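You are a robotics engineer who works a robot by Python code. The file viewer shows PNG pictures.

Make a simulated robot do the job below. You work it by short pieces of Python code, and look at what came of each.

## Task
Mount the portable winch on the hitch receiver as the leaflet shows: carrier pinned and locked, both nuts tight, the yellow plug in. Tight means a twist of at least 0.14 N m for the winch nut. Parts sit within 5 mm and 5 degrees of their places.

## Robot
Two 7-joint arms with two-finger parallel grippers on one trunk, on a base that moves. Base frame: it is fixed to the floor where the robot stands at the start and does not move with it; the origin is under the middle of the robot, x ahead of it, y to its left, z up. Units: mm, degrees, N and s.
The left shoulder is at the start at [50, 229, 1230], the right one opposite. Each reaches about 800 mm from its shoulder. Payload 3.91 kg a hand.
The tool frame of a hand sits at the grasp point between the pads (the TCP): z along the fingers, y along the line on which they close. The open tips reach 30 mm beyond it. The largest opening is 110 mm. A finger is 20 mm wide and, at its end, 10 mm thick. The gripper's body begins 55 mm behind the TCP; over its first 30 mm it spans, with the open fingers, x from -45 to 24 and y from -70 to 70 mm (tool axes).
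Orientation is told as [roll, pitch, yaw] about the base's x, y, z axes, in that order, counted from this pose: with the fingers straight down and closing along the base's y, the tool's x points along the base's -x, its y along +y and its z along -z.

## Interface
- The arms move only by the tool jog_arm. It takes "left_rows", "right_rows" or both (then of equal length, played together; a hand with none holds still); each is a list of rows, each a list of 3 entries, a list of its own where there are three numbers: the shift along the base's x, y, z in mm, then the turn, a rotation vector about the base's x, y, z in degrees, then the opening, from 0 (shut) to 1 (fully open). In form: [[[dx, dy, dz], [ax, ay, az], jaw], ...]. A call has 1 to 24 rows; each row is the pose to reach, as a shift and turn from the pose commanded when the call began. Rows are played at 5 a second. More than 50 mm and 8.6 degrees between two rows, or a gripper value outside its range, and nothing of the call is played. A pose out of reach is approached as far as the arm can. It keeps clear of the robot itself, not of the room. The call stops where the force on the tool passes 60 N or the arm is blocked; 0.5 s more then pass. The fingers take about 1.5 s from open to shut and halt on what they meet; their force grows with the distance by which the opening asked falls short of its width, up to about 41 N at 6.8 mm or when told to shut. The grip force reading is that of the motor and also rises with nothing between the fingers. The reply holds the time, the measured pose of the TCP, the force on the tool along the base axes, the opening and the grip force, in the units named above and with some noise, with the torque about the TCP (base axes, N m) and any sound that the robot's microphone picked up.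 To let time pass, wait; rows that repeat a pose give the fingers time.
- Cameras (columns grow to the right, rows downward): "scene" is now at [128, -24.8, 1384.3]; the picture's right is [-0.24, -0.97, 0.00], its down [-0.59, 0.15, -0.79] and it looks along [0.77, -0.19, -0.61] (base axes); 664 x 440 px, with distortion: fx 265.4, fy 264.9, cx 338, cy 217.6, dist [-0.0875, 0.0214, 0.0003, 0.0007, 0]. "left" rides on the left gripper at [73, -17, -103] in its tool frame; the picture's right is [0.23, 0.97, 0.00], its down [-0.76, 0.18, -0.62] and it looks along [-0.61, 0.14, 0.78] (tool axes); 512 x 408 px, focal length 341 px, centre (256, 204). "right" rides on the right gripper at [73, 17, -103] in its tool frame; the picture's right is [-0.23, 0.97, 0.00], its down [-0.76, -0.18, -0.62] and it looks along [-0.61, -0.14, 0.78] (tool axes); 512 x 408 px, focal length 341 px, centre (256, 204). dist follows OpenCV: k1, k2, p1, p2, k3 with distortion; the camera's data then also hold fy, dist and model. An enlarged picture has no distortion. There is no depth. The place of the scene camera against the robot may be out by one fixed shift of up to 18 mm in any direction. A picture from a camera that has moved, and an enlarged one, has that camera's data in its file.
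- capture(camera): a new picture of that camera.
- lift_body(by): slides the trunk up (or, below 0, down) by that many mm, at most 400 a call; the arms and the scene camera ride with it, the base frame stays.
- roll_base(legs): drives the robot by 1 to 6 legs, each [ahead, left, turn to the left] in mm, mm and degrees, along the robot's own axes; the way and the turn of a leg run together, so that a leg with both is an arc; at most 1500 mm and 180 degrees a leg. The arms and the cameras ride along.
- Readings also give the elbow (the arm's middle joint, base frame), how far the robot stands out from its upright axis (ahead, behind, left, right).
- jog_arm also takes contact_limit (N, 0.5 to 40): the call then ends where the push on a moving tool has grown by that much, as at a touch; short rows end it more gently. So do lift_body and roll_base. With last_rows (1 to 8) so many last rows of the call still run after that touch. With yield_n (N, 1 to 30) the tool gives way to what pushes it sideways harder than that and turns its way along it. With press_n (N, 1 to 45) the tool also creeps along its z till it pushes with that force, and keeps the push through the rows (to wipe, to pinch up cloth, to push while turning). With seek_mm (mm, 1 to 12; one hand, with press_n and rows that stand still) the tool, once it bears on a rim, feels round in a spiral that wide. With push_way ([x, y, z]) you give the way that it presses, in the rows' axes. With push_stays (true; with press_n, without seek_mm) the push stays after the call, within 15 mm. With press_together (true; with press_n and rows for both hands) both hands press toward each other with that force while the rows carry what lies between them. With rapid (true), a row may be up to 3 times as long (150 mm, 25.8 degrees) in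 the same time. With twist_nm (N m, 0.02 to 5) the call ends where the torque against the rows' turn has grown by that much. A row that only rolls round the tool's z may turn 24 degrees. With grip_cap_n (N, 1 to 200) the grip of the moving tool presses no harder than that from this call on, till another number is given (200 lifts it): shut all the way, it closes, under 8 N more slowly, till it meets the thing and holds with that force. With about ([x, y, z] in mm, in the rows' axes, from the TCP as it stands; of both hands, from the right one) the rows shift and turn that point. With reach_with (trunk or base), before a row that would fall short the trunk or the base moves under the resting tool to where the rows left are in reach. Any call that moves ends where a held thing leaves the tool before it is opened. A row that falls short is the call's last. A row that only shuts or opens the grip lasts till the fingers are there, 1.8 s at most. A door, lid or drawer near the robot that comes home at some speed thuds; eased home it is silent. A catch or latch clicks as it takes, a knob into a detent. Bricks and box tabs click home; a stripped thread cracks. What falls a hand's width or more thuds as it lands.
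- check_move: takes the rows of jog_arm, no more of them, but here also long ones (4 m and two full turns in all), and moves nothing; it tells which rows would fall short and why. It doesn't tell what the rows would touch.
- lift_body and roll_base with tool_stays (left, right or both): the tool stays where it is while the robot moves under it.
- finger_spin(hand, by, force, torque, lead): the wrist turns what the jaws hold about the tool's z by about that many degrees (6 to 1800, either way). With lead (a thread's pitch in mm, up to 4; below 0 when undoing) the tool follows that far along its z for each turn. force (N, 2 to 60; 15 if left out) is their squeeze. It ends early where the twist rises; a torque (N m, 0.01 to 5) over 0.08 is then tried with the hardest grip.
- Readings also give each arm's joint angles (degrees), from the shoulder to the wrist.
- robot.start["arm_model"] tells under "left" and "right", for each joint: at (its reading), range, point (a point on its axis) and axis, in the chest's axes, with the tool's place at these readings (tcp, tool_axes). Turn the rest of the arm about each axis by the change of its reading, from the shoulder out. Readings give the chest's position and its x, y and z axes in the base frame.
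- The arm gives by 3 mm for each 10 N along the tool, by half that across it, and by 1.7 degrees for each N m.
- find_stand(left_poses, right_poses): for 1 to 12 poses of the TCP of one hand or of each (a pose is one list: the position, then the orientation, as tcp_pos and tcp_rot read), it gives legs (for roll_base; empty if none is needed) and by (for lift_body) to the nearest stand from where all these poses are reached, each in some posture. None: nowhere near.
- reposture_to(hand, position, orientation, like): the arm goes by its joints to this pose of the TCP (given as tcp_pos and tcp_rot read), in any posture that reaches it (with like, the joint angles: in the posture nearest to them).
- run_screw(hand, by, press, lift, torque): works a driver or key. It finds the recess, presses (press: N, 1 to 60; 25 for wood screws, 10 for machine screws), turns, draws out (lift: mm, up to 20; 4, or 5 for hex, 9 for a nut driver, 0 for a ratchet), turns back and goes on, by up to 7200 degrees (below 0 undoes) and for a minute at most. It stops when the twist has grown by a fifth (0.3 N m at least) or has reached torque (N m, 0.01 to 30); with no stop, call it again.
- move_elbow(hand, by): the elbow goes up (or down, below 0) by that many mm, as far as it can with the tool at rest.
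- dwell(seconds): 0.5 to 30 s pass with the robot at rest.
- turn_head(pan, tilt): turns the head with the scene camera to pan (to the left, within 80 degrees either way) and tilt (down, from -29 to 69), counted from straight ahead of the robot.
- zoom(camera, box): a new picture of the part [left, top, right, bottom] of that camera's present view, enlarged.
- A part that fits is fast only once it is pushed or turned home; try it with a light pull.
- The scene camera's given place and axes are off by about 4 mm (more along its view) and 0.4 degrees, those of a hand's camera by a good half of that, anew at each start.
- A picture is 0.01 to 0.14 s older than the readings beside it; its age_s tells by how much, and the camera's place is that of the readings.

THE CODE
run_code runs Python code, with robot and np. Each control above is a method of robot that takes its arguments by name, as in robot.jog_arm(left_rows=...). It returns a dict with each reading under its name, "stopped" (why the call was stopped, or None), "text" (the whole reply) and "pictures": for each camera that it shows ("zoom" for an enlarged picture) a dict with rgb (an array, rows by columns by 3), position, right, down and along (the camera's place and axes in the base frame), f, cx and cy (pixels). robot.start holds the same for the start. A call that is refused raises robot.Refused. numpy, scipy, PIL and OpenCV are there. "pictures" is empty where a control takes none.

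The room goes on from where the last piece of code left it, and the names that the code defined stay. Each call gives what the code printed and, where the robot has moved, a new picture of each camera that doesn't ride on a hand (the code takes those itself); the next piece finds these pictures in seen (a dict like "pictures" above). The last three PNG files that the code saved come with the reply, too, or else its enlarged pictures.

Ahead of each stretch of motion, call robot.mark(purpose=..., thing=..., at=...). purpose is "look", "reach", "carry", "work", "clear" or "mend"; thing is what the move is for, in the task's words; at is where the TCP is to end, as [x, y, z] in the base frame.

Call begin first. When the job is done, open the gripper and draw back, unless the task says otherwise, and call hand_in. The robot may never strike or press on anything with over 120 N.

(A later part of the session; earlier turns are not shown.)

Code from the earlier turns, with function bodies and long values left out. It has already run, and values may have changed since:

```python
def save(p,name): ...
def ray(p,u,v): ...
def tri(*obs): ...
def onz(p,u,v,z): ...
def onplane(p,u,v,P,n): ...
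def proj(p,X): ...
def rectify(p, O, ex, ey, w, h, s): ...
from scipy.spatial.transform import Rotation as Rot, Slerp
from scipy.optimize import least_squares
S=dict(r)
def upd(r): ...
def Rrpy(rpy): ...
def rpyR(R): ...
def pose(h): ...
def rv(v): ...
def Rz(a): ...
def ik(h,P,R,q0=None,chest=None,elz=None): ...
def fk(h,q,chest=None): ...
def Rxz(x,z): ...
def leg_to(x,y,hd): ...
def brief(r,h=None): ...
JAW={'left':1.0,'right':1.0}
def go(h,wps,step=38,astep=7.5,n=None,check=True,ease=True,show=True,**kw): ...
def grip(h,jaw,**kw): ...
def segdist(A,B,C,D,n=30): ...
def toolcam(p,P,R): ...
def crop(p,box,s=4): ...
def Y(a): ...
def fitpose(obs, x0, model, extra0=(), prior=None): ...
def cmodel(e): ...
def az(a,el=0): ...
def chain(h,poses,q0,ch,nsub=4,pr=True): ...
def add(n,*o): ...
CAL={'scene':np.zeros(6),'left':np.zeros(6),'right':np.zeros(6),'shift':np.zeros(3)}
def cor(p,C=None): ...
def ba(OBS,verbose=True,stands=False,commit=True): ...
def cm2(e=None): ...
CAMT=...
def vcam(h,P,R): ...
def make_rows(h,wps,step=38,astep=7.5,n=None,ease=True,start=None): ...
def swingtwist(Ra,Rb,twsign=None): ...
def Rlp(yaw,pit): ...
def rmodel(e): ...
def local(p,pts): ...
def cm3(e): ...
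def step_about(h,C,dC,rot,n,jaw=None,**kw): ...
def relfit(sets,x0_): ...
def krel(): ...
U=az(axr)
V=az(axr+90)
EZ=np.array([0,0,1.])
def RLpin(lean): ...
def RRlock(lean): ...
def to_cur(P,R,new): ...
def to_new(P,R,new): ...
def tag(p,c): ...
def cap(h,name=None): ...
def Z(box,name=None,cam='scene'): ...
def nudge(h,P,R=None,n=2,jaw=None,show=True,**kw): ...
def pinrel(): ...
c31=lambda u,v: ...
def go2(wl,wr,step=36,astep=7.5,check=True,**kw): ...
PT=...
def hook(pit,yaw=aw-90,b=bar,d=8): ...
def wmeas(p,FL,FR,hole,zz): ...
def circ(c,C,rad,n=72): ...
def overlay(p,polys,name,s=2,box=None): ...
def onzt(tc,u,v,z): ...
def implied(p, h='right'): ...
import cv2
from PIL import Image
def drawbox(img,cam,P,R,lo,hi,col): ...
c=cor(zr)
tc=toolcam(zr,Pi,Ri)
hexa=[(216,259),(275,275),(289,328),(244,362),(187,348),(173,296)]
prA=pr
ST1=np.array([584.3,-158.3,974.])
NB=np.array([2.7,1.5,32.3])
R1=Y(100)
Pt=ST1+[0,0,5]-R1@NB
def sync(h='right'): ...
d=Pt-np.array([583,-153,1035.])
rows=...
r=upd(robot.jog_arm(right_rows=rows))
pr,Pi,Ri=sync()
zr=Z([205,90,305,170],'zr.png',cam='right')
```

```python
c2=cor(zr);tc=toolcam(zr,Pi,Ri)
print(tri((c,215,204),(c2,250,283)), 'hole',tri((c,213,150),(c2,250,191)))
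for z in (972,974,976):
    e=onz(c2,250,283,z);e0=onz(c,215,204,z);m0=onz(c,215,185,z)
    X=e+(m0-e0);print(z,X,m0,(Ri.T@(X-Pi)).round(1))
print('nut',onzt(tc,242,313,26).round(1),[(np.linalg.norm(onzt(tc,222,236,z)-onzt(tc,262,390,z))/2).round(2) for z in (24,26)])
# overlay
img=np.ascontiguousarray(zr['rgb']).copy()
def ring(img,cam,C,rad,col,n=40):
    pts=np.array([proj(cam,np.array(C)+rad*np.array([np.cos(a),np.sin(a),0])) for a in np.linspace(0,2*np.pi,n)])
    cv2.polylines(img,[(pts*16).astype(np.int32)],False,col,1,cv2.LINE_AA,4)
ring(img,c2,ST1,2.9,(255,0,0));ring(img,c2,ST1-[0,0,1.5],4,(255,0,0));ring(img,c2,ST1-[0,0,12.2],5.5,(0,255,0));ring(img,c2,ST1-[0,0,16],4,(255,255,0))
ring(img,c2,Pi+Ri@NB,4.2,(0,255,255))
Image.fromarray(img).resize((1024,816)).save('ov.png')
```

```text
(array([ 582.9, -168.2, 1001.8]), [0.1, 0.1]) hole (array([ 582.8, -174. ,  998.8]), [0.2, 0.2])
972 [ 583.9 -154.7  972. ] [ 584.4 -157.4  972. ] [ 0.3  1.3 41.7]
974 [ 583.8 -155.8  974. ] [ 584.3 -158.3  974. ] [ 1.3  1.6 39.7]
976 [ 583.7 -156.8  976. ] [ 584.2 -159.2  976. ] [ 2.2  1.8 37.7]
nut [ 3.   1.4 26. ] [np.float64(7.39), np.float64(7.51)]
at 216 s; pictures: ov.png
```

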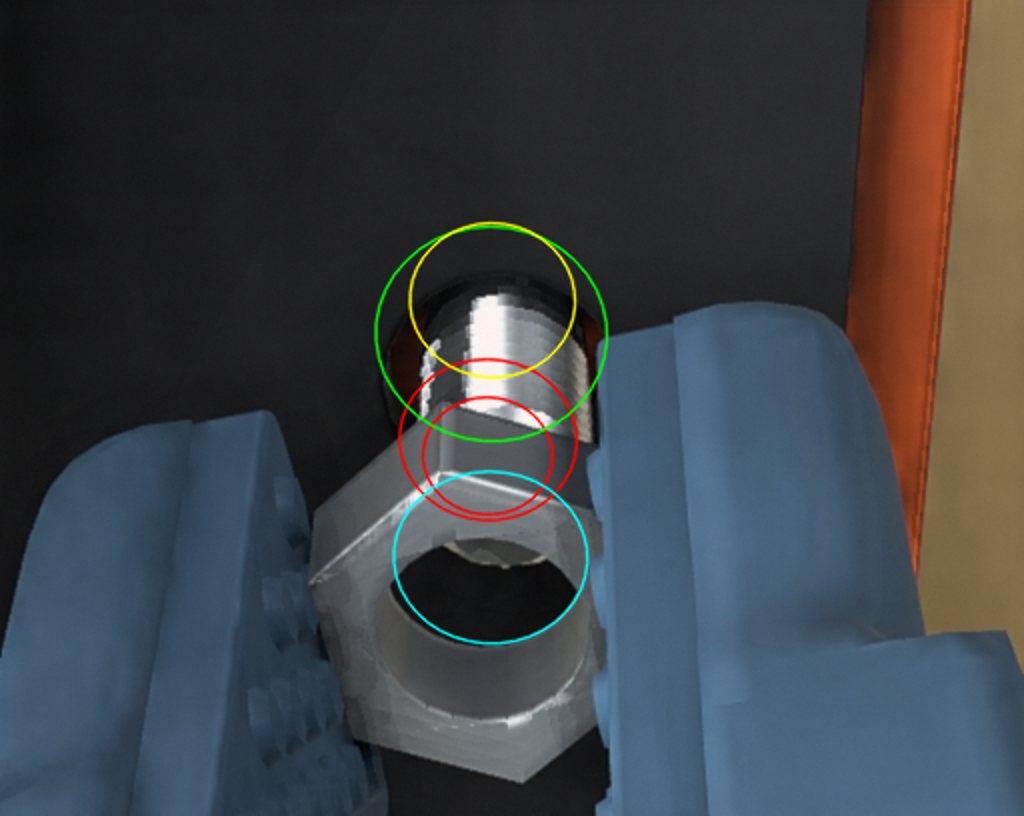

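```python
robot.mark(purpose='carry',thing='nut',at=[585.2,-154,1006])
rows=[[[-0.2,0.8,d],[0,0,0],0] for d in (-1.2,-2.4,-3.6,-4.6,-5.6,-6.6,-7.6,-8.6,-9.6,-10.6)]
r=upd(robot.jog_arm(right_rows=rows,contact_limit=4));brief(r,'right')
pr,Pi,Ri=sync();print(Pi,rpyR(Ri))
zr=Z([205,90,305,170],'zr.png',cam='right')
```

```text
t 218.6
stopped: None
right pos [583.6, -154.1, 1001.5] rot [-0.2, -0.4, 100.2] F [-1.1, -0.3, 0.7] M [-0.02, 0.0, -0.04] open 12.4 grip 25.3 q [97.4, -0.3, -104.5, 97.5, 95.4, -74.3, 11.2] elbow [669.3, -436.1, 1271.3]
right joints allow a turn about the tool's z of: [160.0, -180.0]
base [271.5, -327.1, 15.3] chest [271.3, -326.7, 1235.4]
[ 583.39270719 -153.57858121 1004.98183361] [ -0.28398836  -0.5428957  100.45780925]
at 219 s; pictures: scene, zr.png
```

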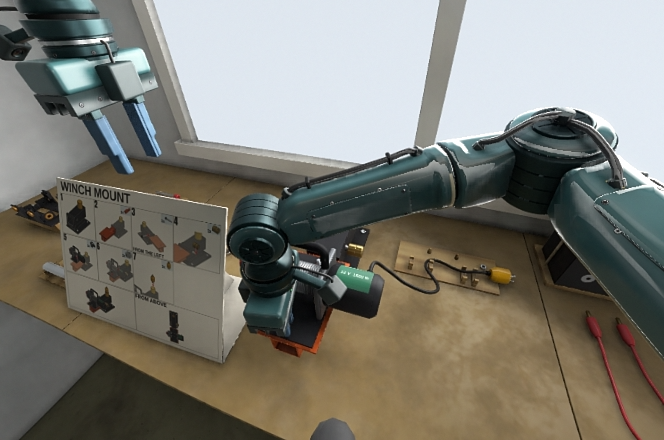

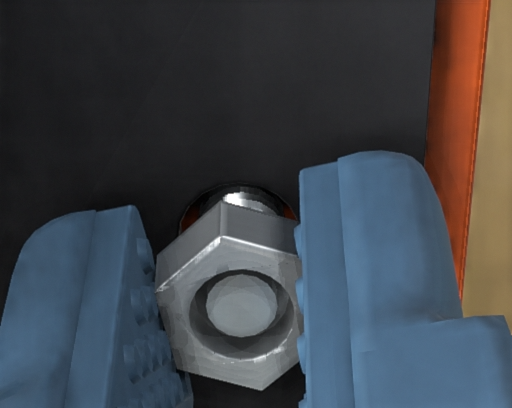

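```python
save(pr,'r.png');zs=Z([235,245,345,345],'zs.png');zA=Z([0,0,200,160],'zA.png',cam='right')
print({k:v for k,v in PT.items()} if len(PT)<80 else list(PT.keys()))
```

```text
{'baseFR': array([ 772. , -223.4,  859.1]), 'baseBR': array([ 972.2, -234.9,  859.1]), 'baseFL': array([ 776.5, -105.3,  864. ]), 'baseBL': array([ 978.3, -116.4,  859.7]), 'boltFR': array([ 792.7, -208.6,  865.7]), 'boltBR': array([ 954.3, -217.7,  865.5]), 'boltBL': array([ 958.1, -130.2,  865.8]), 'colFR': array([ 752.4, -199.7,  967.5]), 'colFL': array([ 756.2, -126.1,  967.7]), 'colBR': array([ 766.6, -200. ,  967.8]), 'colBL': array([ 770.7, -127. ,  968.1]), 'colbotR': array([ 752. , -199.7,  895.3]), 'opTR': array([ 752. , -189.8,  958.7]), 'opTL': array([ 755.2, -136.6,  958.2]), 'opBR': array([ 751. , -189.4,  907. ]), 'opBL': array([ 754.7, -135.9,  906. ]), 'rearL': array([ 953.6, -143.4,  962.8]), 'rearR': array([ 950. , -206.4,  962.8]), 'sockG': array([ 917.9, -180.4, 1003.2]), 'sockS1': array([ 912.4, -168. , 1003.1]), 'sockS2': array([ 925.2, -168.8, 1003. ]), 'trayFL': array([ 839.9, -318.7,  860.4]), 'trayBL': array([ 949.5, -325.1,  860.6]), 'trayFR': array([ 826.5, -568.7,  859.3]), 'trayBR': array([ 936.8, -576.1,  858.2]), 'nut1': array([ 908.3, -456.9,  867.1]), 'nut2': array([ 900.4, -539.3,  866.4]), 'whole1': array([ 510.9, -456.8,  863.5]), 'whole2': array([ 662.5, -468.1,  857.5]), 'wFL': array([ 498.9, -404.4,  861.1]), 'wFR': array([ 492.4, -507.4,  862.5]), 'wBL': array([ 680. , -416.5,  856.6]), 'cpn': array([847.1, 120.2, 908.6]), 'cpf': array([966.3, 114.3, 910.2]), 'cstud': array([908.1, 139.5, 926.1]), 'ctn': array([874.8, -13.5, 905.4]), 'ctf': array([925. , -16.2, 905. ]), 'lTR': array([ 674.2, -150. , 1122.5]), 'lTL': array([ 674.4,  270.6, 1123.4]),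 'lBR': array([ 522. , -147.8,  859.4]), 'lBL': array([520.9, 270. , 866.7]), 'wBR': array([ 672.3, -519.8,  858. ]), 'holeR': array([ 818.3, -197.9,  931.1]), 'k_tipBR': array([ 819.5, -492.5,  926.8]), 'k_tipBL': array([ 776.8, -516.2,  917.7]), 'k_pFR': array([ 782.6, -353.9,  891.1]), 'k_pFL': array([ 686. , -416.9,  860.3]), 'k_pRR': array([ 674. , -194.4,  893.3]), 'k_pRL': array([ 579.2, -258. ,  863. ]), 'k_rearBR': array([ 637. , -223.9,  931.8]), 'k_rearBL': array([ 596.8, -249.3,  920.9]), 'k_hole': array([ 785.9, -430.5,  911.2]), 'spL_rear': array([ 629.8, -419.5,  954.4]), 'spL_front': array([ 547.3, -415.1,  955.6]), 'peg1': array([ 920.7, -402.9,  877.2]), 'peg2': array([ 917.1, -472.7,  875.8]), 'pintip': array([ 857.5, -437.3,  886.1]), 'pinhead': array([ 862.9, -330.2,  885. ]), 'lockhole': array([ 854.9, -481. ,  886.1]), 'm_studF': array([ 731.8, -161.7,  973.9]), 'm_studR': array([ 582.9, -153.2,  973.5]), 'm_pFR': array([ 750.9, -222.6,  957.1]), 'm_pFL': array([ 757.9, -103.1,  957.7]), 'm_pRR': array([ 558.5, -212.3,  956.8]), 'm_pRL': array([565.2, -93.2, 959.3]), 'spR_front': array([ 541.6, -506.7,  955.3]), 'spR_rear': array([ 623.5, -509.3,  954.6])}
at 219 s; pictures: r.png, zs.png, zA.png
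```

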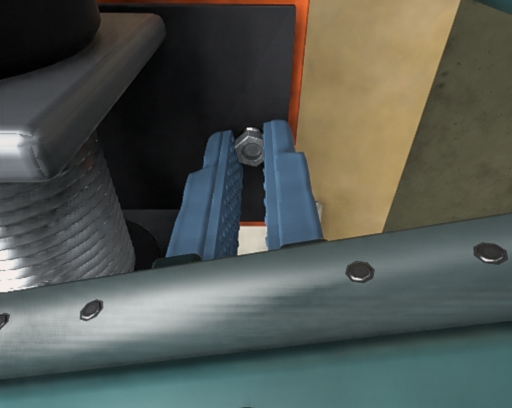

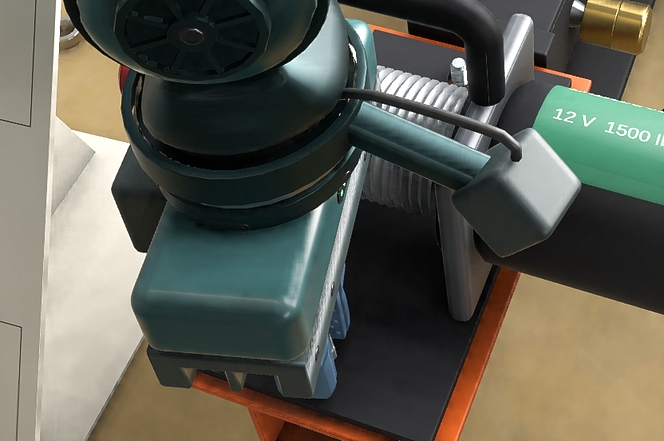

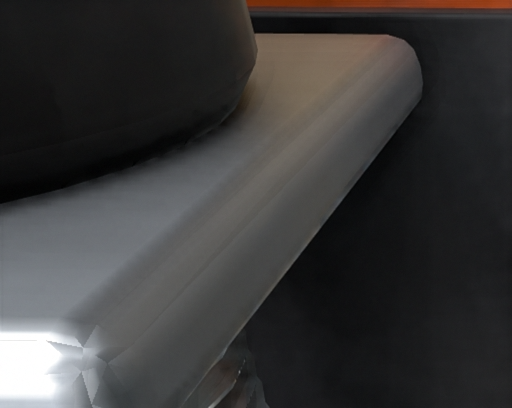

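```python
cA=cor(prA);cB=cor(pr)
ctr=Pi+Ri@np.array([2.9,1.4,29.]);print('nut centre',ctr)
for a,b in [((93,62),(33,138)),((103,91),(46,176))]:
    X,e=tri((cA,*a),(cB,*b));print(X,e,'rel U,V,z',((X-ctr)@U).round(1),((X-ctr)@V).round(1),(X[2]-ctr[2]).round(1))
for z in (962,964,966):
    for uv in [(157,15),(165,33),(296,6),(292,222)]:
        X=onz(cB,*uv,z);print(z,uv,((X-ctr)@U).round(1),((X-ctr)@V).round(1),end=' | ')
    print()
cs=cor(zs)
print(tri((cs,452,118),(cB,33,138)),tri((cs,463,316),(cB,160,22)))
```

```text
nut centre [ 582.63380339 -156.38802644  975.94907482]
[ 610.3 -210.1 1063.8] [1.6, 1.6] rel U,V,z 30.7 -52.0 87.9
[ 609.1 -205.1 1066.4] [1.4, 1.4] rel U,V,z 29.2 -47.1 90.5
962 (157, 15) 36.5 -48.3 | 962 (165, 33) 34.4 -42.1 | 962 (296, 6) -15.6 -52.1 | 962 (292, 222) -22.6 55.2 | 
964 (157, 15) 36.0 -48.6 | 964 (165, 33) 34.0 -42.5 | 964 (296, 6) -15.3 -52.4 | 964 (292, 222) -22.3 53.4 | 
966 (157, 15) 35.4 -49.0 | 966 (165, 33) 33.5 -43.0 | 966 (296, 6) -15.1 -52.7 | 966 (292, 222) -22.1 51.6 | 
(array([ 672.2, -174.1,  996.8]), [9.5, 9.5]) (array([ 614.4, -202.4,  965.7]), [2.6, 2.6])
at 219 s; pictures: none, as the robot has not moved
```

```python
def boxdist(pts,lo,hi):
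    d=np.maximum(np.array(lo)-pts,pts-np.array(hi));o=np.linalg.norm(np.maximum(d,0),axis=1);return o+np.minimum(d.max(1),0)
# obstacle points in stud frame (a towards winch, b sideways, z above base)
ob=[]
for s in (1,-1):
    for a in np.arange(33,70,1.):
        for b in np.arange(42,52.1,1): ob.append((a,s*b,95.5))
    for z in np.arange(60,95,1.):
        for b in np.arange(42,52.1,2): ob.append((33,s*b,z))
for b in np.arange(-47,47.1,2):
    for th in np.linspace(0,2*np.pi,12): ob.append((74.5+6.5*np.cos(th),b,136.5+6.5*np.sin(th)))
for z in np.arange(95,137,2.):
    for s in(1,-1):
        for th in np.linspace(0,2*np.pi,12): ob.append((74.5+6.5*np.cos(th),s*47+6.5*np.sin(th),z))
ob=np.array(ob)
def clear(tilt,h,yaw,sgn=1):
    # sgn=1: winch along +x; hand leans away from it
    R=rv([0,-sgn*tilt,0])@Y(yaw);tip=np.array([0,0,h]);P=tip-R@[0,0,30]
    q=(ob*[sgn,1,1]-P)@R
    d1=boxdist(q,(-24,-55,-105),(24,55,-55)).min();d2=boxdist(q,(-45,-18,-112),(-24,18,-70)).min()
    d3=(np.linalg.norm(q-[78,18,-108],axis=1)-24).min();d4=boxdist(q,(30,0,-140),(75,22,-112)).min()
    return d1,d2,min(d3,d4)
for h in (9,6,3):
    for tilt in (0,4,5,6,7,8,10):
        c_=np.array([clear(tilt,h,y) for y in range(-90,111,3)]);print(h,tilt,c_.min(0).round(1))
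print([ (y,np.round(clear(0,9,y),1).tolist()) for y in range(50,125,6)])
```

```text
9 0 [-1.5 14.4 35.3]
9 4 [ 1.  18.3 39.5]
9 5 [ 1.7 19.4 40.6]
9 6 [ 2.4 20.5 41.7]
9 7 [ 3.2 21.7 42.9]
9 8 [ 4.2 22.9 44.1]
9 10 [ 6.5 25.4 46.5]
6 0 [-4.5 11.6 33. ]
6 4 [-1.8 15.8 37. ]
6 5 [-1.1 17.  38.2]
6 6 [ 0.1 18.2 39.3]
6 7 [ 0.8 19.4 40.5]
6 8 [ 2.  20.7 41.8]
6 10 [ 4.6 23.3 44.3]
3 0 [-4.9  9.  30.5]
3 4 [-1.7 13.5 34.6]
3 5 [-1.  14.8 35.8]
3 6 [-0.  16.1 37. ]
3 7 [ 0.9 17.4 38.2]
3 8 [ 1.8 18.7 39.5]
3 10 [ 4.2 21.5 42.2]
[(50, [-1.5, 15.9, 78.6]), (56, [-1.5, 15.8, 76.5]), (62, [-1.5, 15.5, 74.4]), (68, [-0.4, 14.9, 71.2]), (74, [3.8, 14.4, 66.2]), (80, [8.8, 15.4, 61.2]), (86, [11.8, 18.0, 56.2]), (92, [12.5, 21.3, 51.4]), (98, [10.5, 24.6, 46.8]), (104, [5.4, 27.7, 42.6]), (110, [0.8, 30.5, 38.8]), (116, [-1.5, 33.0, 35.3]), (122, [-1.5, 35.4, 27.4])]
at 219 s; pictures: none, as the robot has not moved
```

```python
robot.mark(purpose='work',thing='nut',at=[584,-154,1001])
rows=[[[0,0,0],[0,0,-a],0] for a in (0,0,0,0,7,14,21,28,28)]
r=upd(robot.jog_arm(right_rows=rows,press_n=5));brief(r,'right')
pr,Pi,Ri=sync();print(Pi,rpyR(Ri))
zr=Z([205,90,305,170],'zr.png',cam='right')
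```

```text
t 220.7
stopped: None
right pos [583.9, -154.1, 1001.4] rot [-0.1, -0.5, 71.9] F [0.4, -0.8, 4.5] M [0.03, -0.07, 0.02] open 12.4 grip 25.3 q [97.3, -0.3, -104.5, 97.5, 95.3, -74.3, 39.4] elbow [669.3, -436.1, 1271.3]
right joints allow a turn about the tool's z of: [130.0, -210.0]
base [271.5, -327.1, 15.3] chest [271.1, -326.9, 1235.4]
[ 583.58413739 -154.43545524 1003.08379422] [ 8.90118142e-03 -5.35244228e-01  7.21083858e+01]
at 221 s; pictures: scene, zr.png
```

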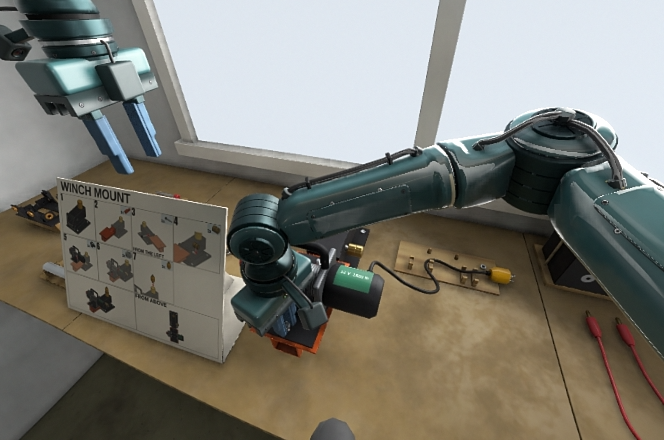

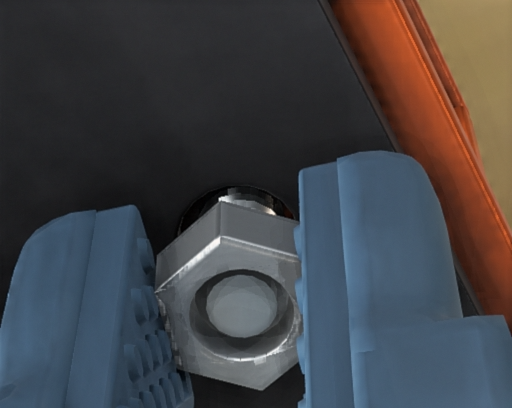

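```python
robot.mark(purpose='work',thing='nut',at=[584,-154,1002])
rows=[[[0,0,d],[0,0,0],0] for d in (1.2,2.6,2.6,2.6)]
r=upd(robot.jog_arm(right_rows=rows));brief(r,'right')
zr=Z([205,90,305,170],'zr.png',cam='right')
```

```text
t 221.5
stopped: None
right pos [584.0, -154.1, 1001.4] rot [0.0, -0.4, 71.9] F [-0.5, 0.7, -2.4] M [0.03, -0.05, 0.02] open 12.4 grip 25.3 q [97.3, -0.2, -104.5, 97.5, 95.4, -74.4, 39.4] elbow [669.3, -436.1, 1271.3]
right joints allow a turn about the tool's z of: [130.0, -210.0]
base [271.5, -327.1, 15.3] chest [271.4, -326.6, 1235.3]
at 222 s; pictures: scene, zr.png
```

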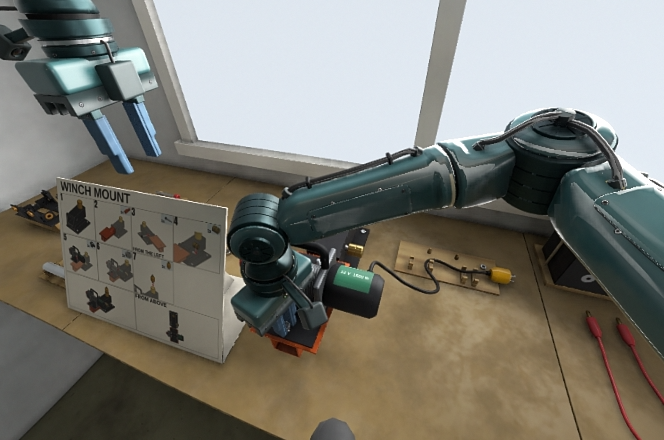

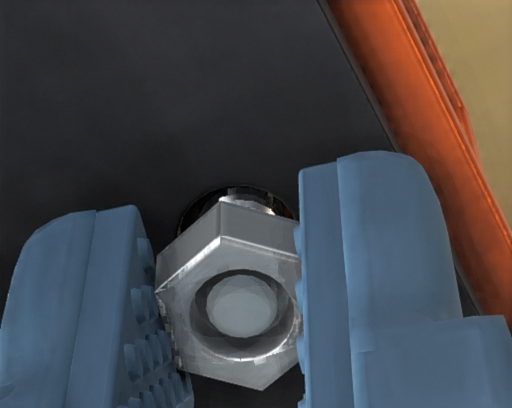

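```python
P,R=pose('right');NC1=P+R@np.array([0.4,0,29.]);print(NC1)
Rt1=rv(-9*V)@Y(72)
Pt=NC1-0.4*U-Rt1@np.array([0,0,29.])
robot.mark(purpose='work',thing='nut',at=[float(a) for a in Pt])
Pc=P+[0,0,0.6]
rows=[[[0,0,-0.6],[0,0,0],0.2]]
for f in (0.33,0.67,1.0):
    Rf=rv(-9*f*V)@R;Pf=NC1-0.4*f*U-Rf@np.array([0.4*(1-f),0,29.])
    rows.append([[float(a) for a in Pf-Pc],[float(a) for a in -9*f*V],0.2])
r=upd(robot.jog_arm(right_rows=rows));JAW['right']=0.2;brief(r,'right');print('want',Pt)
zr=Z([205,90,305,170],'zr.png',cam='right')
```

```text
[ 583.93863093 -154.28775889  972.39791421]
t 222.9
stopped: None
right pos [580.8, -154.4, 1001.7] rot [-8.8, -2.7, 72.2] F [0.0, -0.4, 1.0] M [0.02, -0.04, 0.0] open 22.2 grip 0.1 q [100.5, -4.0, -106.9, 100.8, 89.1, -75.5, 47.7] elbow [665.1, -412.8, 1283.5]
right joints allow a turn about the tool's z of: [120.0, -220.0]
base [271.5, -327.1, 15.3] chest [271.2, -326.6, 1235.4]
want [ 579.01021724 -154.00358835 1001.04087608]
at 223 s; pictures: scene, zr.png
```

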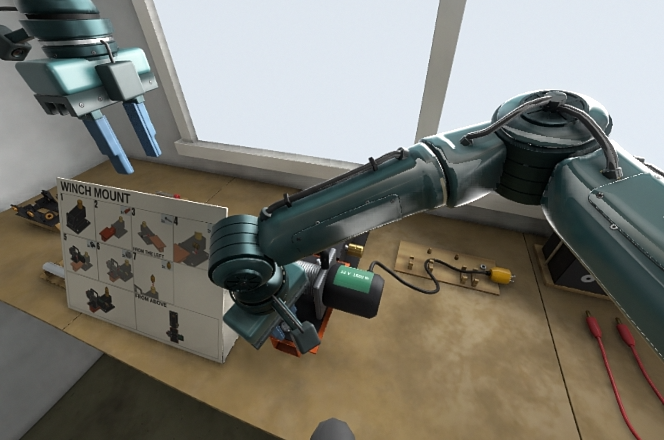

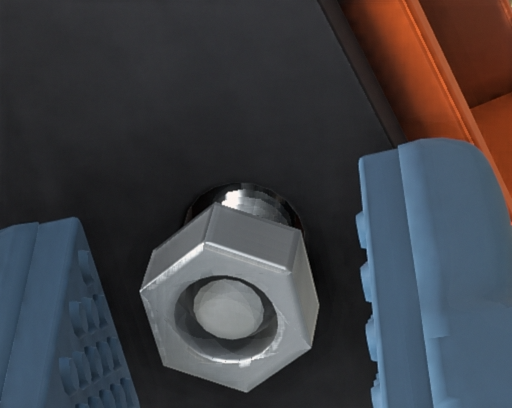

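```python
robot.mark(purpose='work',thing='nut',at=[580,-154,1000])
zr0=zr
r=upd(robot.finger_spin(hand='right',by=360,force=12,lead=1.25));brief(r,'right')
zr=Z([205,90,305,170],'zr.png',cam='right')
```

```text
t 247.6
stopped: None
right pos [580.8, -155.8, 1001.8] rot [-9.2, -2.8, 72.0] F [-1.7, -0.1, 0.2] M [0.01, -0.01, -0.02] open 22.2 grip 0.1 q [82.2, -0.8, -91.9, 101.2, 73.6, -94.2, 45.3] elbow [668.6, -430.1, 1193.5]
fingers rolled: 360.0
strokes: 4
base [271.5, -327.1, 15.3] chest [271.2, -326.3, 1236.5]
at 248 s; pictures: scene, zr.png
```

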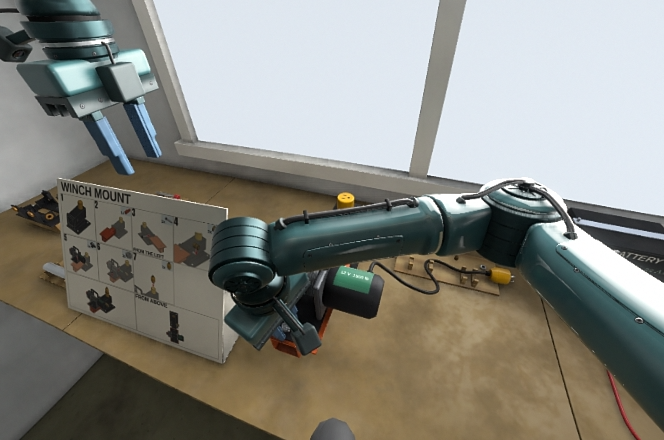

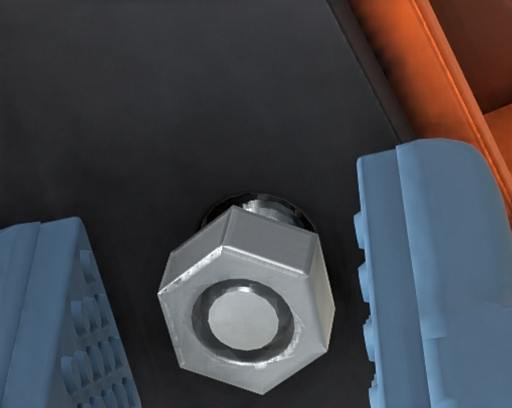

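```python
def toolcam0(p,h='right'):
    # camera of a zoomed hand picture in the tool frame, free of reading noise
    c=CAMT[h];q=dict(p)
    for k in('position','right','down','along'): q[k]=np.array(c[k],float)
    q['st']=0
    C=dict(CAL);return cor(q,C)
def fitnut(p,corners,R,rad=7.5):
    tc=toolcam0(p);corners=np.array(corners,float);ok=[i for i in range(6) if corners[i][0]==corners[i][0]]
    def pts(x): return [x[:3]+R.T@(rad*az(x[3]-60*i)) for i in range(6)]
    def f(x):
        Q=pts(x);return np.concatenate([proj(tc,Q[i])-corners[i] for i in ok])
    best=None
    for a0 in range(0,360,60):
        s=least_squares(f,[3,1.5,26,a0],diff_step=None,x_scale=1,jac=lambda x:np.array([(f(x+0.2*e)-f(x-0.2*e))/0.4 for e in np.eye(4)]).T)
        if best is None or s.cost<best.cost: best=s
    return best.x.round(1),np.sqrt(2*best.cost/len(ok)).round(1)
print(az(0),az(90))
P,R=pose('right')
print(fitnut(zr,[(222,247),(308,276),(329,349),(262,395),(179,367),(158,293)],R))
print(fitnut(zr0,[(206,243),(290,272),(311,346),(246,392),(163,365),(140,291)],R))
print(fitnut(zr,[(222,236),(np.nan,0),(np.nan,0),(262,390),(178,365),(156,289)],Y(72)))
```

```text
[1. 0. 0.] [6.123234e-17 1.000000e+00 0.000000e+00]
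(array([  2.2,   0.9,  25.4, 251.4]), np.float64(1.6))
(array([   2.7,   -0.4,   25.5, -108.4]), np.float64(1.7))
(array([   2.5,    1. ,   26. , -109. ]), np.float64(1.0))
at 248 s; pictures: none, as the robot has not moved
```

```python
robot.mark(purpose='work',thing='nut',at=[580,-155,998])
r=upd(robot.finger_spin(hand='right',by=720,force=12,lead=1.15));brief(r,'right')
zr=Z([205,90,305,170],'zr.png',cam='right')
```

```text
t 290.8
stopped: None
right pos [580.3, -154.0, 1002.8] rot [-9.0, -2.6, 70.3] F [0.1, 0.7, 0.4] M [-0.01, 0.01, 0.0] open 21.5 grip 0.0 q [69.7, -1.8, -81.4, 100.6, 62.6, -106.5, 41.7] elbow [653.7, -426.1, 1133.5]
fingers rolled: 720.0
strokes: 6
base [271.5, -327.1, 15.3] chest [271.3, -326.3, 1237.0]
at 291 s; pictures: scene, zr.png
```

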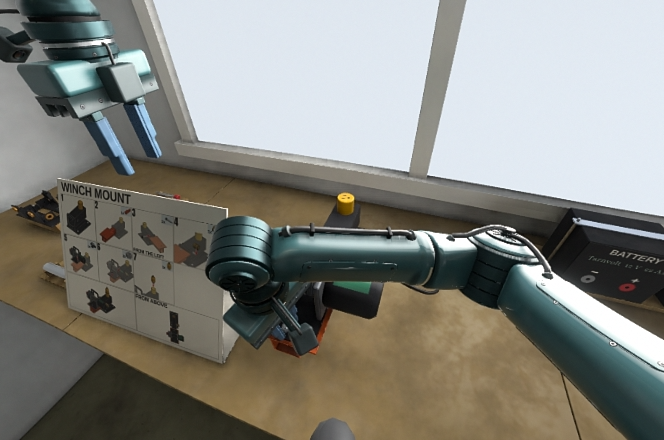

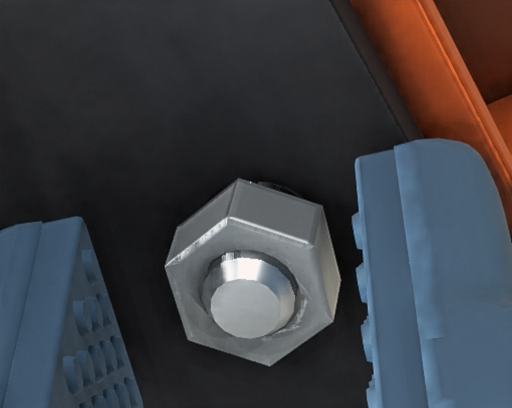

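```python
P,R=pose('right')
x,e=fitnut(zr,[(229,216),(312,245),(333,320),(270,366),(188,339),(166,265)],R);print(x,e)
tc=toolcam0(zr);up=R.T@EZ
for h in (1,2,3,4): print('stud top',h,proj(tc,x[:3]+h*up))
print('seen (246,309)')
for g in (0,1,2,3,4):
    C=x[:3]-(6.3+g)*up
    pts=np.array([proj(tc,C+R.T@(5.5*az(a))) for a in range(0,360,5)]);print('gap',g,pts[np.argmin(pts[:,1])])
print(proj(tc,x[:3]+R.T@(7.5*az(x[3]))-6.3*up),'seen (240,179)')
```

```text
[   2.7    1.6   29.1 -109.5] 1.2
stud top 1 [247.7 299.9]
stud top 2 [245.9 306.5]
stud top 3 [244.  313.1]
stud top 4 [242.2 319.9]
seen (246,309)
gap 0 [256.7 198.1]
gap 1 [258.4 192.1]
gap 2 [260.2 186.2]
gap 3 [261.9 180.3]
gap 4 [263.6 174.5]
[239.5 178.2] seen (240,179)
at 291 s; pictures: none, as the robot has not moved
```

```python
robot.mark(purpose='work',thing='nut',at=[581,-154,997])
d=R@np.array([0,0,3.0])
r=upd(robot.jog_arm(right_rows=[[[float(a) for a in d],[0,0,0],0.195]]));brief(r,'right')
zr=Z([205,90,305,170],'zr.png',cam='right')
```

```text
t 291.4
stopped: None
right pos [581.3, -154.6, 998.8] rot [-9.0, -2.6, 70.4] F [0.3, 0.3, -0.4] M [0.01, -0.03, -0.02] open 21.5 grip 0.0 q [70.8, -1.4, -82.9, 100.6, 63.6, -104.8, 42.3] elbow [654.8, -432.8, 1137.1]
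right joints allow a turn about the tool's z of: [130.0, -220.0]
base [271.5, -327.1, 15.3] chest [271.3, -326.4, 1236.7]
at 291 s; pictures: scene, zr.png
```

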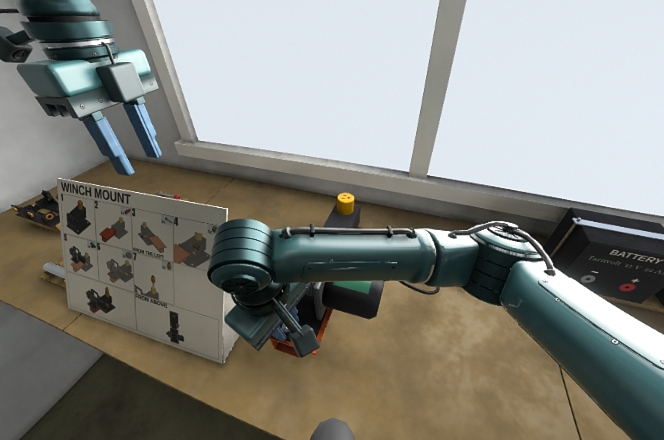

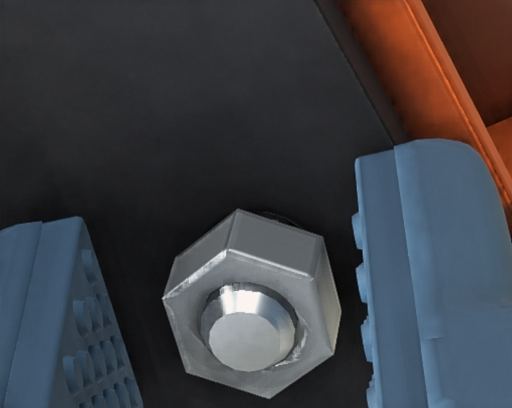

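```python
robot.mark(purpose='work',thing='nut',at=[581,-154,998])
r=upd(robot.finger_spin(hand='right',by=1200,force=12,lead=0.5));brief(r,'right')
zr=Z([205,90,305,170],'zr.png',cam='right')
```

```text
t 355.7
stopped: the grip shut on nothing
right pos [579.4, -153.3, 1002.5] rot [-7.6, -2.6, 68.5] F [-0.1, 0.4, 1.0] M [0.02, 0.06, 0.03] open 10.9 grip 24.4 q [73.5, -1.2, -84.1, 100.3, 67.4, -102.5, 45.2] elbow [660.9, -432.5, 1149.2]
fingers rolled: 754.0
strokes: 7
stopped: the grip shut on nothing
base [271.5, -327.1, 15.3] chest [272.3, -326.1, 1234.4]
at 356 s; pictures: scene, zr.png
```

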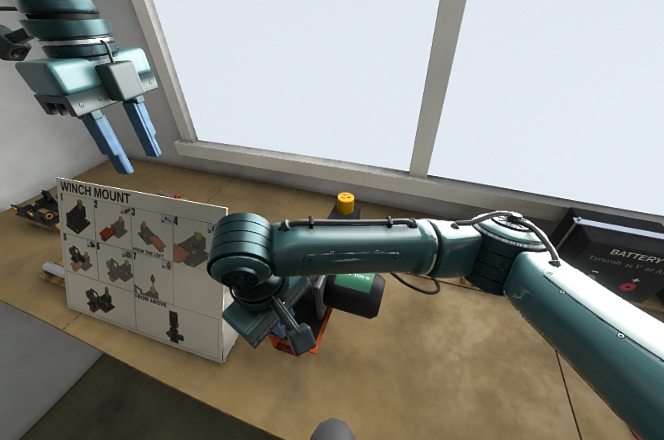

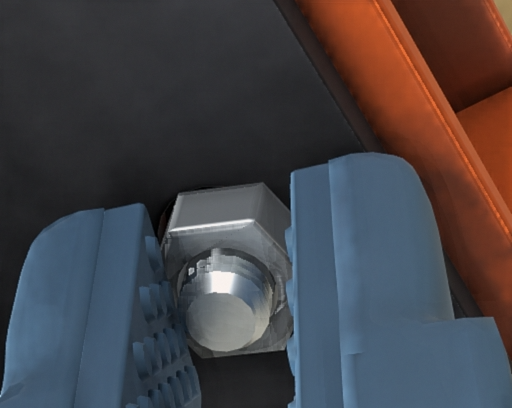

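```python
P,R=pose('right')
x,e=fitnut(zr,[(165,231),(254,219),(np.nan,0),(np.nan,0),(200,357),(np.nan,0)],R);print(x,e)
tc=toolcam0(zr);up=R.T@EZ
for z in (28,30,31,32):
    a=onzt(tc,165,231,z);print(z,a.round(1))
pr=cap('right','r.png');zs=Z([215,235,395,365],'zs.png');zl=Z([150,110,350,260],'zl.png',cam='left')
print(S['text'])
```

```text
[  3.2  -0.4  29.4 276.6] 1.1
28 [10.5 -3.7 28. ]
30 [ 9.5 -4.1 30. ]
31 [ 9.  -4.2 31. ]
32 [ 8.6 -4.4 32. ]
t: 355.7
left_tcp_pos: [635.2, 50.4, 1250.8]
left_tcp_rot: [0.0, 0.0, -89.6]
left_contact_force: [0.6, -0.6, -0.3]
left_mean force: [0.11, 0.07, 0.07]
left_moment: [-0.06, 0.02, 0.0]
left_opening: 39.2
left_gripper_force: 0.1
left_joint angles: [140.8, 45.3, -124.1, 92.4, 123.4, -94.5, -67.0]
left_elbow: [352.0, 151.2, 1406.5]
right_tcp_pos: [579.4, -153.3, 1002.5]
right_tcp_rot: [-7.6, -2.6, 68.5]
right_contact_force: [-0.1, 0.4, 1.0]
right_mean force: [0.56, -0.32, 0.79]
right_moment: [0.02, 0.06, 0.03]
right_opening: 10.9
right_gripper_force: 24.4
right_joint angles: [73.5, -1.2, -84.1, 100.3, 67.4, -102.5, 45.2]
right_elbow: [660.9, -432.5, 1149.2]
trunk travel left (down, up): [-457.0, 46.0]
robot x, y, heading: [271.5, -327.1, 15.3]
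stands out: [510.0, 295.0, 511.0, 295.0]
chest position: [272.3, -326.1, 1234.4]
chest axes: [[0.9647, 0.2632, -0.0001], [-0.2632, 0.9647, 0.0], [0.0001, 0.0, 1.0]]
head pan, tilt: [0.1, 39.9]
fingers rolled: 754.0
strokes: 7
stopped: the grip shut on nothing
at 360 s; pictures: r.png, zs.png, zl.png
```

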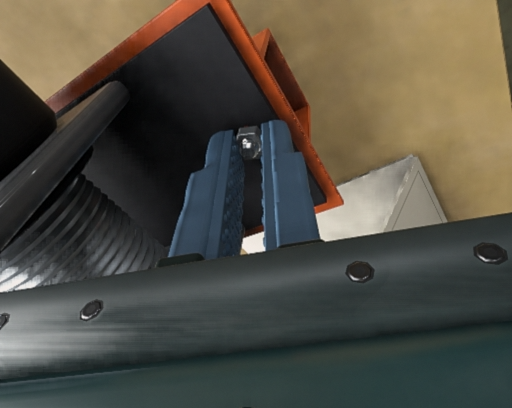

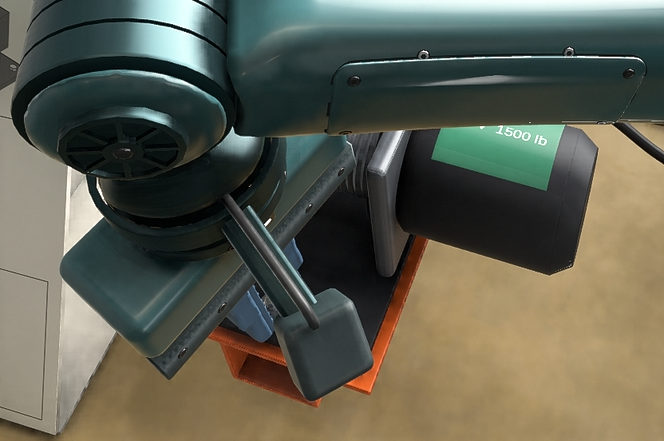

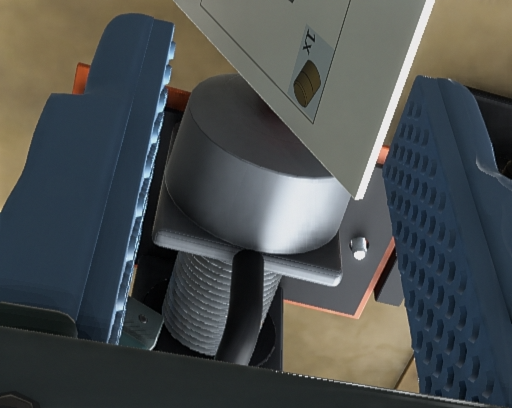

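```python
r=robot.dwell  # (not called)
P,R=pose('right')
NT=P+R@(np.array([3.2,-0.4,29.4])-[2.3,1.5,0]);print('nut top',NT)
def tiltR(yaw,t=9,s=1): return rv(-s*t*V)@Y(yaw)
Rt=tiltR(96.6);Pt=NT-[0,0,3.9]+0.3*U-Rt@np.array([0,0,30.]);print(Pt)
robot.mark(purpose='mend',thing='nut',at=[float(a) for a in Pt])
JAW['right']=0.19
rows=[[[0,0,0],[0,0,0],0.19]]+make_rows('right',[(Pt,Rt,0.19)],astep=8,ease=False)
r=upd(robot.jog_arm(right_rows=rows,contact_limit=8));brief(r,'right')
zr=Z([205,90,305,170],'zr.png',cam='right')
```

```text
nut top [ 584.92085139 -155.03246427  973.59846427]
[ 580.53510189 -154.77958354  999.32911449]
t 361.8
stopped: None
right pos [580.3, -155.2, 998.5] rot [-9.0, 1.9, 96.4] F [0.6, -0.2, -0.6] M [0.0, 0.03, -0.01] open 20.9 grip 0.0 q [78.6, -1.1, -89.7, 100.3, 71.0, -97.4, 19.2] elbow [667.5, -428.5, 1175.2]
right joints allow a turn about the tool's z of: [160.0, -190.0]
base [271.5, -327.1, 15.3] chest [272.8, -326.0, 1238.3]
at 362 s; pictures: scene, zr.png
```

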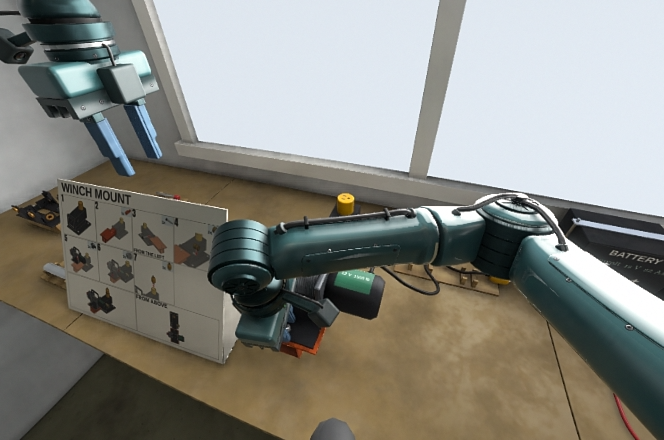

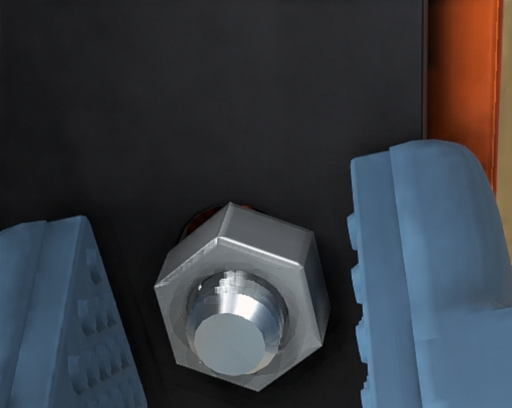

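```python
P,R=pose('right')
x,e=fitnut(zr,[(218,237),(303,266),(323,345),(258,391),(177,363),(155,286)],R);print(x,e)
tc=toolcam0(zr);up=R.T@EZ
for h in (3,4,5,6): print('stud top',h,proj(tc,x[:3]+h*up))
print('seen (229,344)')
```

```text
[  1.8   0.5  27.2 276.7] 0.8
stud top 3 [232.7 334. ]
stud top 4 [230.6 340. ]
stud top 5 [228.4 346.2]
stud top 6 [226.2 352.4]
seen (229,344)
at 362 s; pictures: none, as the robot has not moved
```

```python
robot.mark(purpose='work',thing='nut',at=[580,-155,998])
def rollrows(ax,angs,jaw,sh=(0,0,0)):
    return [[[float(a) for a in sh],[float(a) for a in ax*t],jaw] for t in angs]
ax=Rt[:,2].copy();sh=ax*0.8
rows=rollrows(ax,[0],0.0,sh)+rollrows(ax,[8,28,50,72,94,112,120],0.0,sh)
print(robot.check_move(right_rows=rows)['text'])
r=upd(robot.jog_arm(right_rows=rows,grip_cap_n=16,twist_nm=0.1));JAW['right']=0;brief(r,'right')
zr=Z([205,90,305,170],'zr.png',cam='right')
```

```text
every row is in reach
t 363.3
stopped: stopped in row 3 (right hand): the torque grew by the amount asked; the commanded pose is now the measured one
right pos [580.6, -155.5, 998.7] rot [-9.0, 0.7, 92.5] F [0.4, 0.8, 0.9] M [0.01, 0.03, 0.0] open 12.9 grip 13.2 q [77.8, -0.7, -89.1, 100.8, 70.1, -97.6, 23.1] elbow [665.0, -432.0, 1176.6]
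right joints allow a turn about the tool's z of: [160.0, -200.0]
stopped in row 3 (right hand): the torque grew by the amount asked; the commanded pose is now the measured one
base [271.4, -327.1, 15.3] chest [272.7, -326.0, 1238.3]
at 363 s; pictures: scene, zr.png
```

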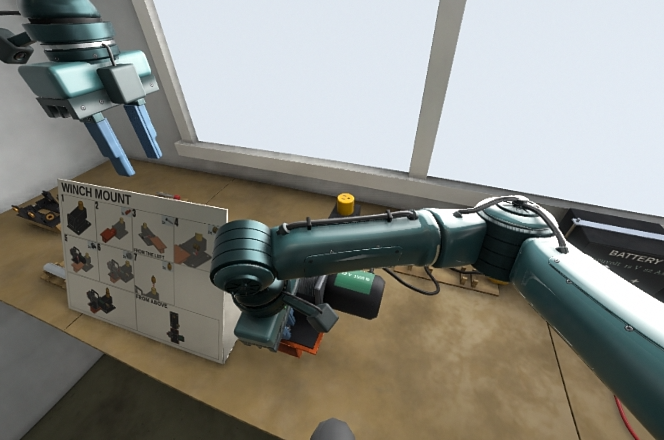

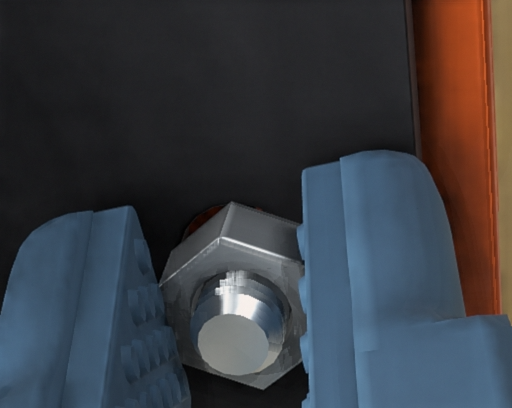

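```python
P,R=pose('right');ax=R[:,2].copy()
rows=rollrows(ax,[8,28,50,72,92,108,116,116],0.0)
r=upd(robot.jog_arm(right_rows=rows));brief(r,'right')
zr=Z([205,90,305,170],'zr.png',cam='right')
```

```text
t 365.4
stopped: None
right pos [580.9, -154.2, 998.8] rot [3.3, -8.0, -23.9] F [0.0, 2.8, -0.5] M [0.11, 0.04, -0.04] open 12.9 grip 15.7 q [74.3, -0.9, -86.1, 100.6, 67.3, -100.6, 137.8] elbow [661.3, -432.4, 1158.9]
right joints allow a turn about the tool's z of: [40.0, -310.0]
base [271.5, -327.1, 15.3] chest [270.8, -326.3, 1239.1]
at 365 s; pictures: scene, zr.png
```

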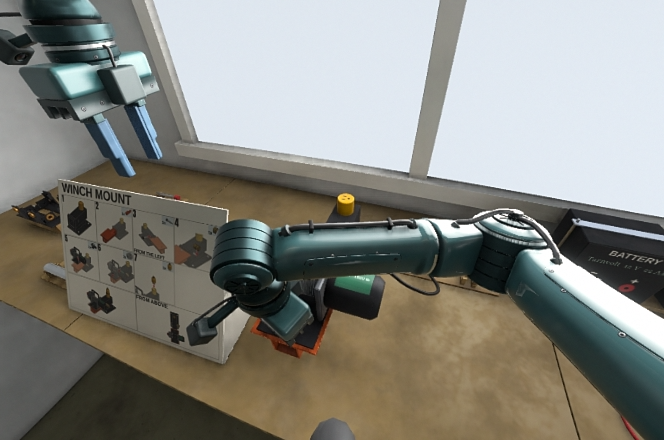

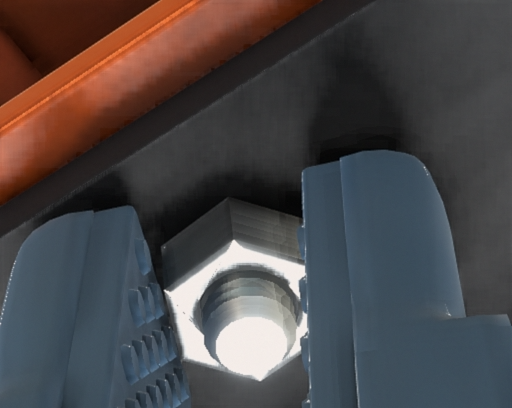

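```python
def cycle(back,fwd,dz=0.0,jaw=0.18,**kw):
    P,R=pose('right');ax=R[:,2].copy();sh=ax*dz
    def prof(T):
        n=int(np.ceil(T/22))+1;t=np.arange(1,n+1)/n;v=np.minimum(1,np.minimum(np.arange(1,n+1)-0.5,n-np.arange(1,n+1)+0.5)/1.0);return np.cumsum(v)/v.sum()*T
    rows=rollrows(ax,[0],jaw)+rollrows(ax,-prof(back),jaw)+rollrows(ax,[-back],0.0,sh)+rollrows(ax,list(-back+prof(fwd))+[fwd-back],0.0,sh)
    r=upd(robot.jog_arm(right_rows=rows,**kw));JAW['right']=0;print(len(rows));brief(r,'right');return r
r=cycle(120,120)
zr=Z([205,90,305,170],'zr.png',cam='right')
```

```text
17
t 370.7
stopped: None
right pos [580.4, -153.8, 998.9] rot [3.2, -8.1, -23.8] F [-0.6, 2.4, 2.5] M [0.08, 0.01, -0.02] open 12.9 grip 12.9 q [74.7, -1.1, -86.1, 100.4, 67.8, -100.8, 137.8] elbow [663.2, -432.7, 1159.5]
right joints allow a turn about the tool's z of: [40.0, -310.0]
base [271.5, -327.1, 15.3] chest [271.7, -325.7, 1237.5]
at 371 s; pictures: scene, zr.png
```

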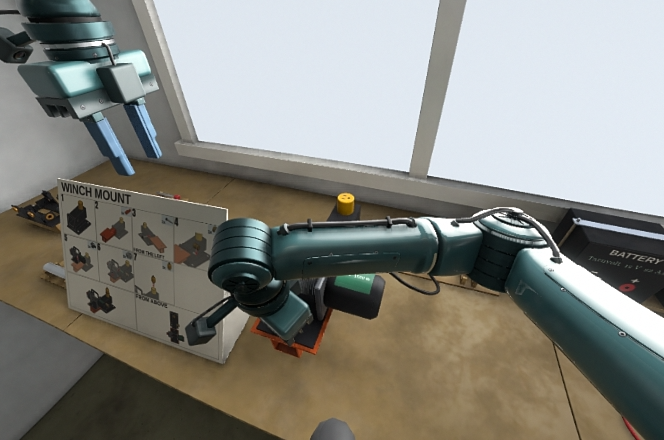

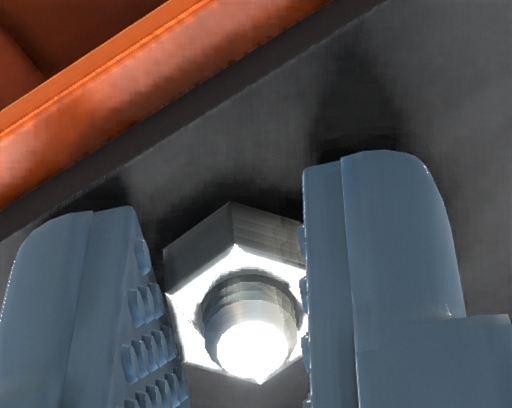

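```python
r=cycle(120,120)
zr=Z([205,90,305,170],'zr.png',cam='right')
```

```text
17
t 375.6
stopped: None
right pos [581.3, -154.3, 999.2] rot [3.1, -8.1, -23.7] F [-0.5, 3.4, 2.8] M [0.06, -0.02, -0.05] open 12.9 grip 13.9 q [75.3, -0.9, -86.3, 100.6, 68.3, -100.3, 137.9] elbow [663.5, -430.8, 1158.3]
right joints allow a turn about the tool's z of: [40.0, -310.0]
base [271.5, -327.1, 15.3] chest [273.0, -326.6, 1236.4]
at 376 s; pictures: scene, zr.png
```

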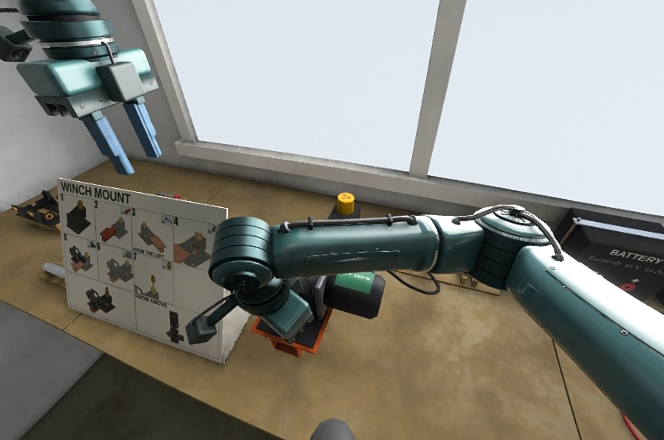

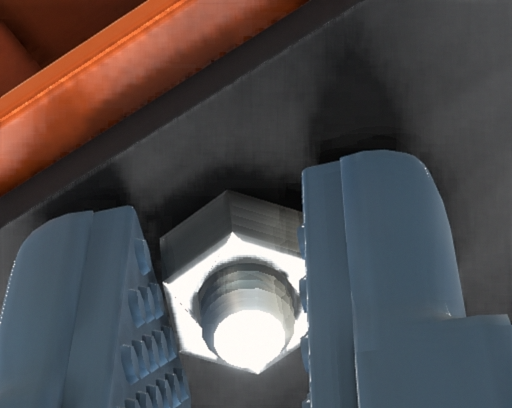

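```python
P,R=pose('right');ax=R[:,2].copy()
x,e=fitnut(zr,[(233,233),(np.nan,0),(np.nan,0),(259,374),(183,353),(165,284)],R);print(x,e)
NT=P+R@(x[:3]-[2.3,1.5,0]);print('nut top',NT)
Rv=Y(96);Pt=NT-[0,0,5.0]-Rv@np.array([0,0,30.]);print(Pt)
robot.mark(purpose='work',thing='nut',at=[float(a) for a in Pt])
rows=rollrows(ax,[0],0.18)+rollrows(ax,[-10,-32,-55,-78,-100],0.18)
Rm=rv(-100*ax)@R
JAW['right']=0.18
tail=make_rows('right',[(Pt,Rv,0.18)],astep=7,ease=False,start=(P,Rm))
for t in tail:
    Rr=rv(t[1])@Rm;rows.append([t[0],[float(a) for a in Rot.from_matrix(Rr@R.T).as_rotvec(degrees=True)],0.18])
print(len(rows),robot.check_move(right_rows=rows)['text'])
```

```text
[  1.1   1.   29.8 152.3] 1.4
nut top [ 586.67751023 -155.44583472  969.88277901]
[ 586.67751023 -155.44583472  994.88277901]
10 every row is in reach
at 376 s; pictures: scene
```

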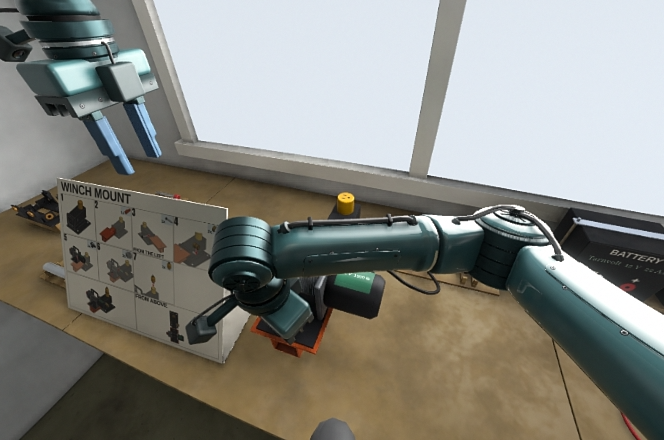

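```python
Pt=np.array([584.6,-154.9,995.3])
rows=rollrows(ax,[0],0.18)+rollrows(ax,[-10,-32,-55,-78,-100],0.18)
tail=make_rows('right',[(Pt,Rv,0.18)],astep=7,ease=False,start=(P,Rm))
for t in tail:
    Rr=rv(t[1])@Rm;rows.append([t[0],[float(a) for a in Rot.from_matrix(Rr@R.T).as_rotvec(degrees=True)],0.18])
r=upd(robot.jog_arm(right_rows=rows,grip_cap_n=200));brief(r,'right')
zr=Z([205,90,305,170],'zr.png',cam='right')
```

```text
t 378.2
stopped: None
right pos [583.8, -155.4, 996.6] rot [-0.2, -0.3, 96.1] F [-1.3, 0.5, 5.7] M [-0.04, -0.03, 0.0] open 19.6 grip 0.1 q [81.7, 1.8, -92.1, 97.4, 81.2, -88.5, 15.0] elbow [673.3, -442.6, 1193.7]
right joints allow a turn about the tool's z of: [160.0, -180.0]
base [271.4, -327.1, 15.3] chest [270.9, -326.4, 1239.9]
at 378 s; pictures: scene, zr.png
```

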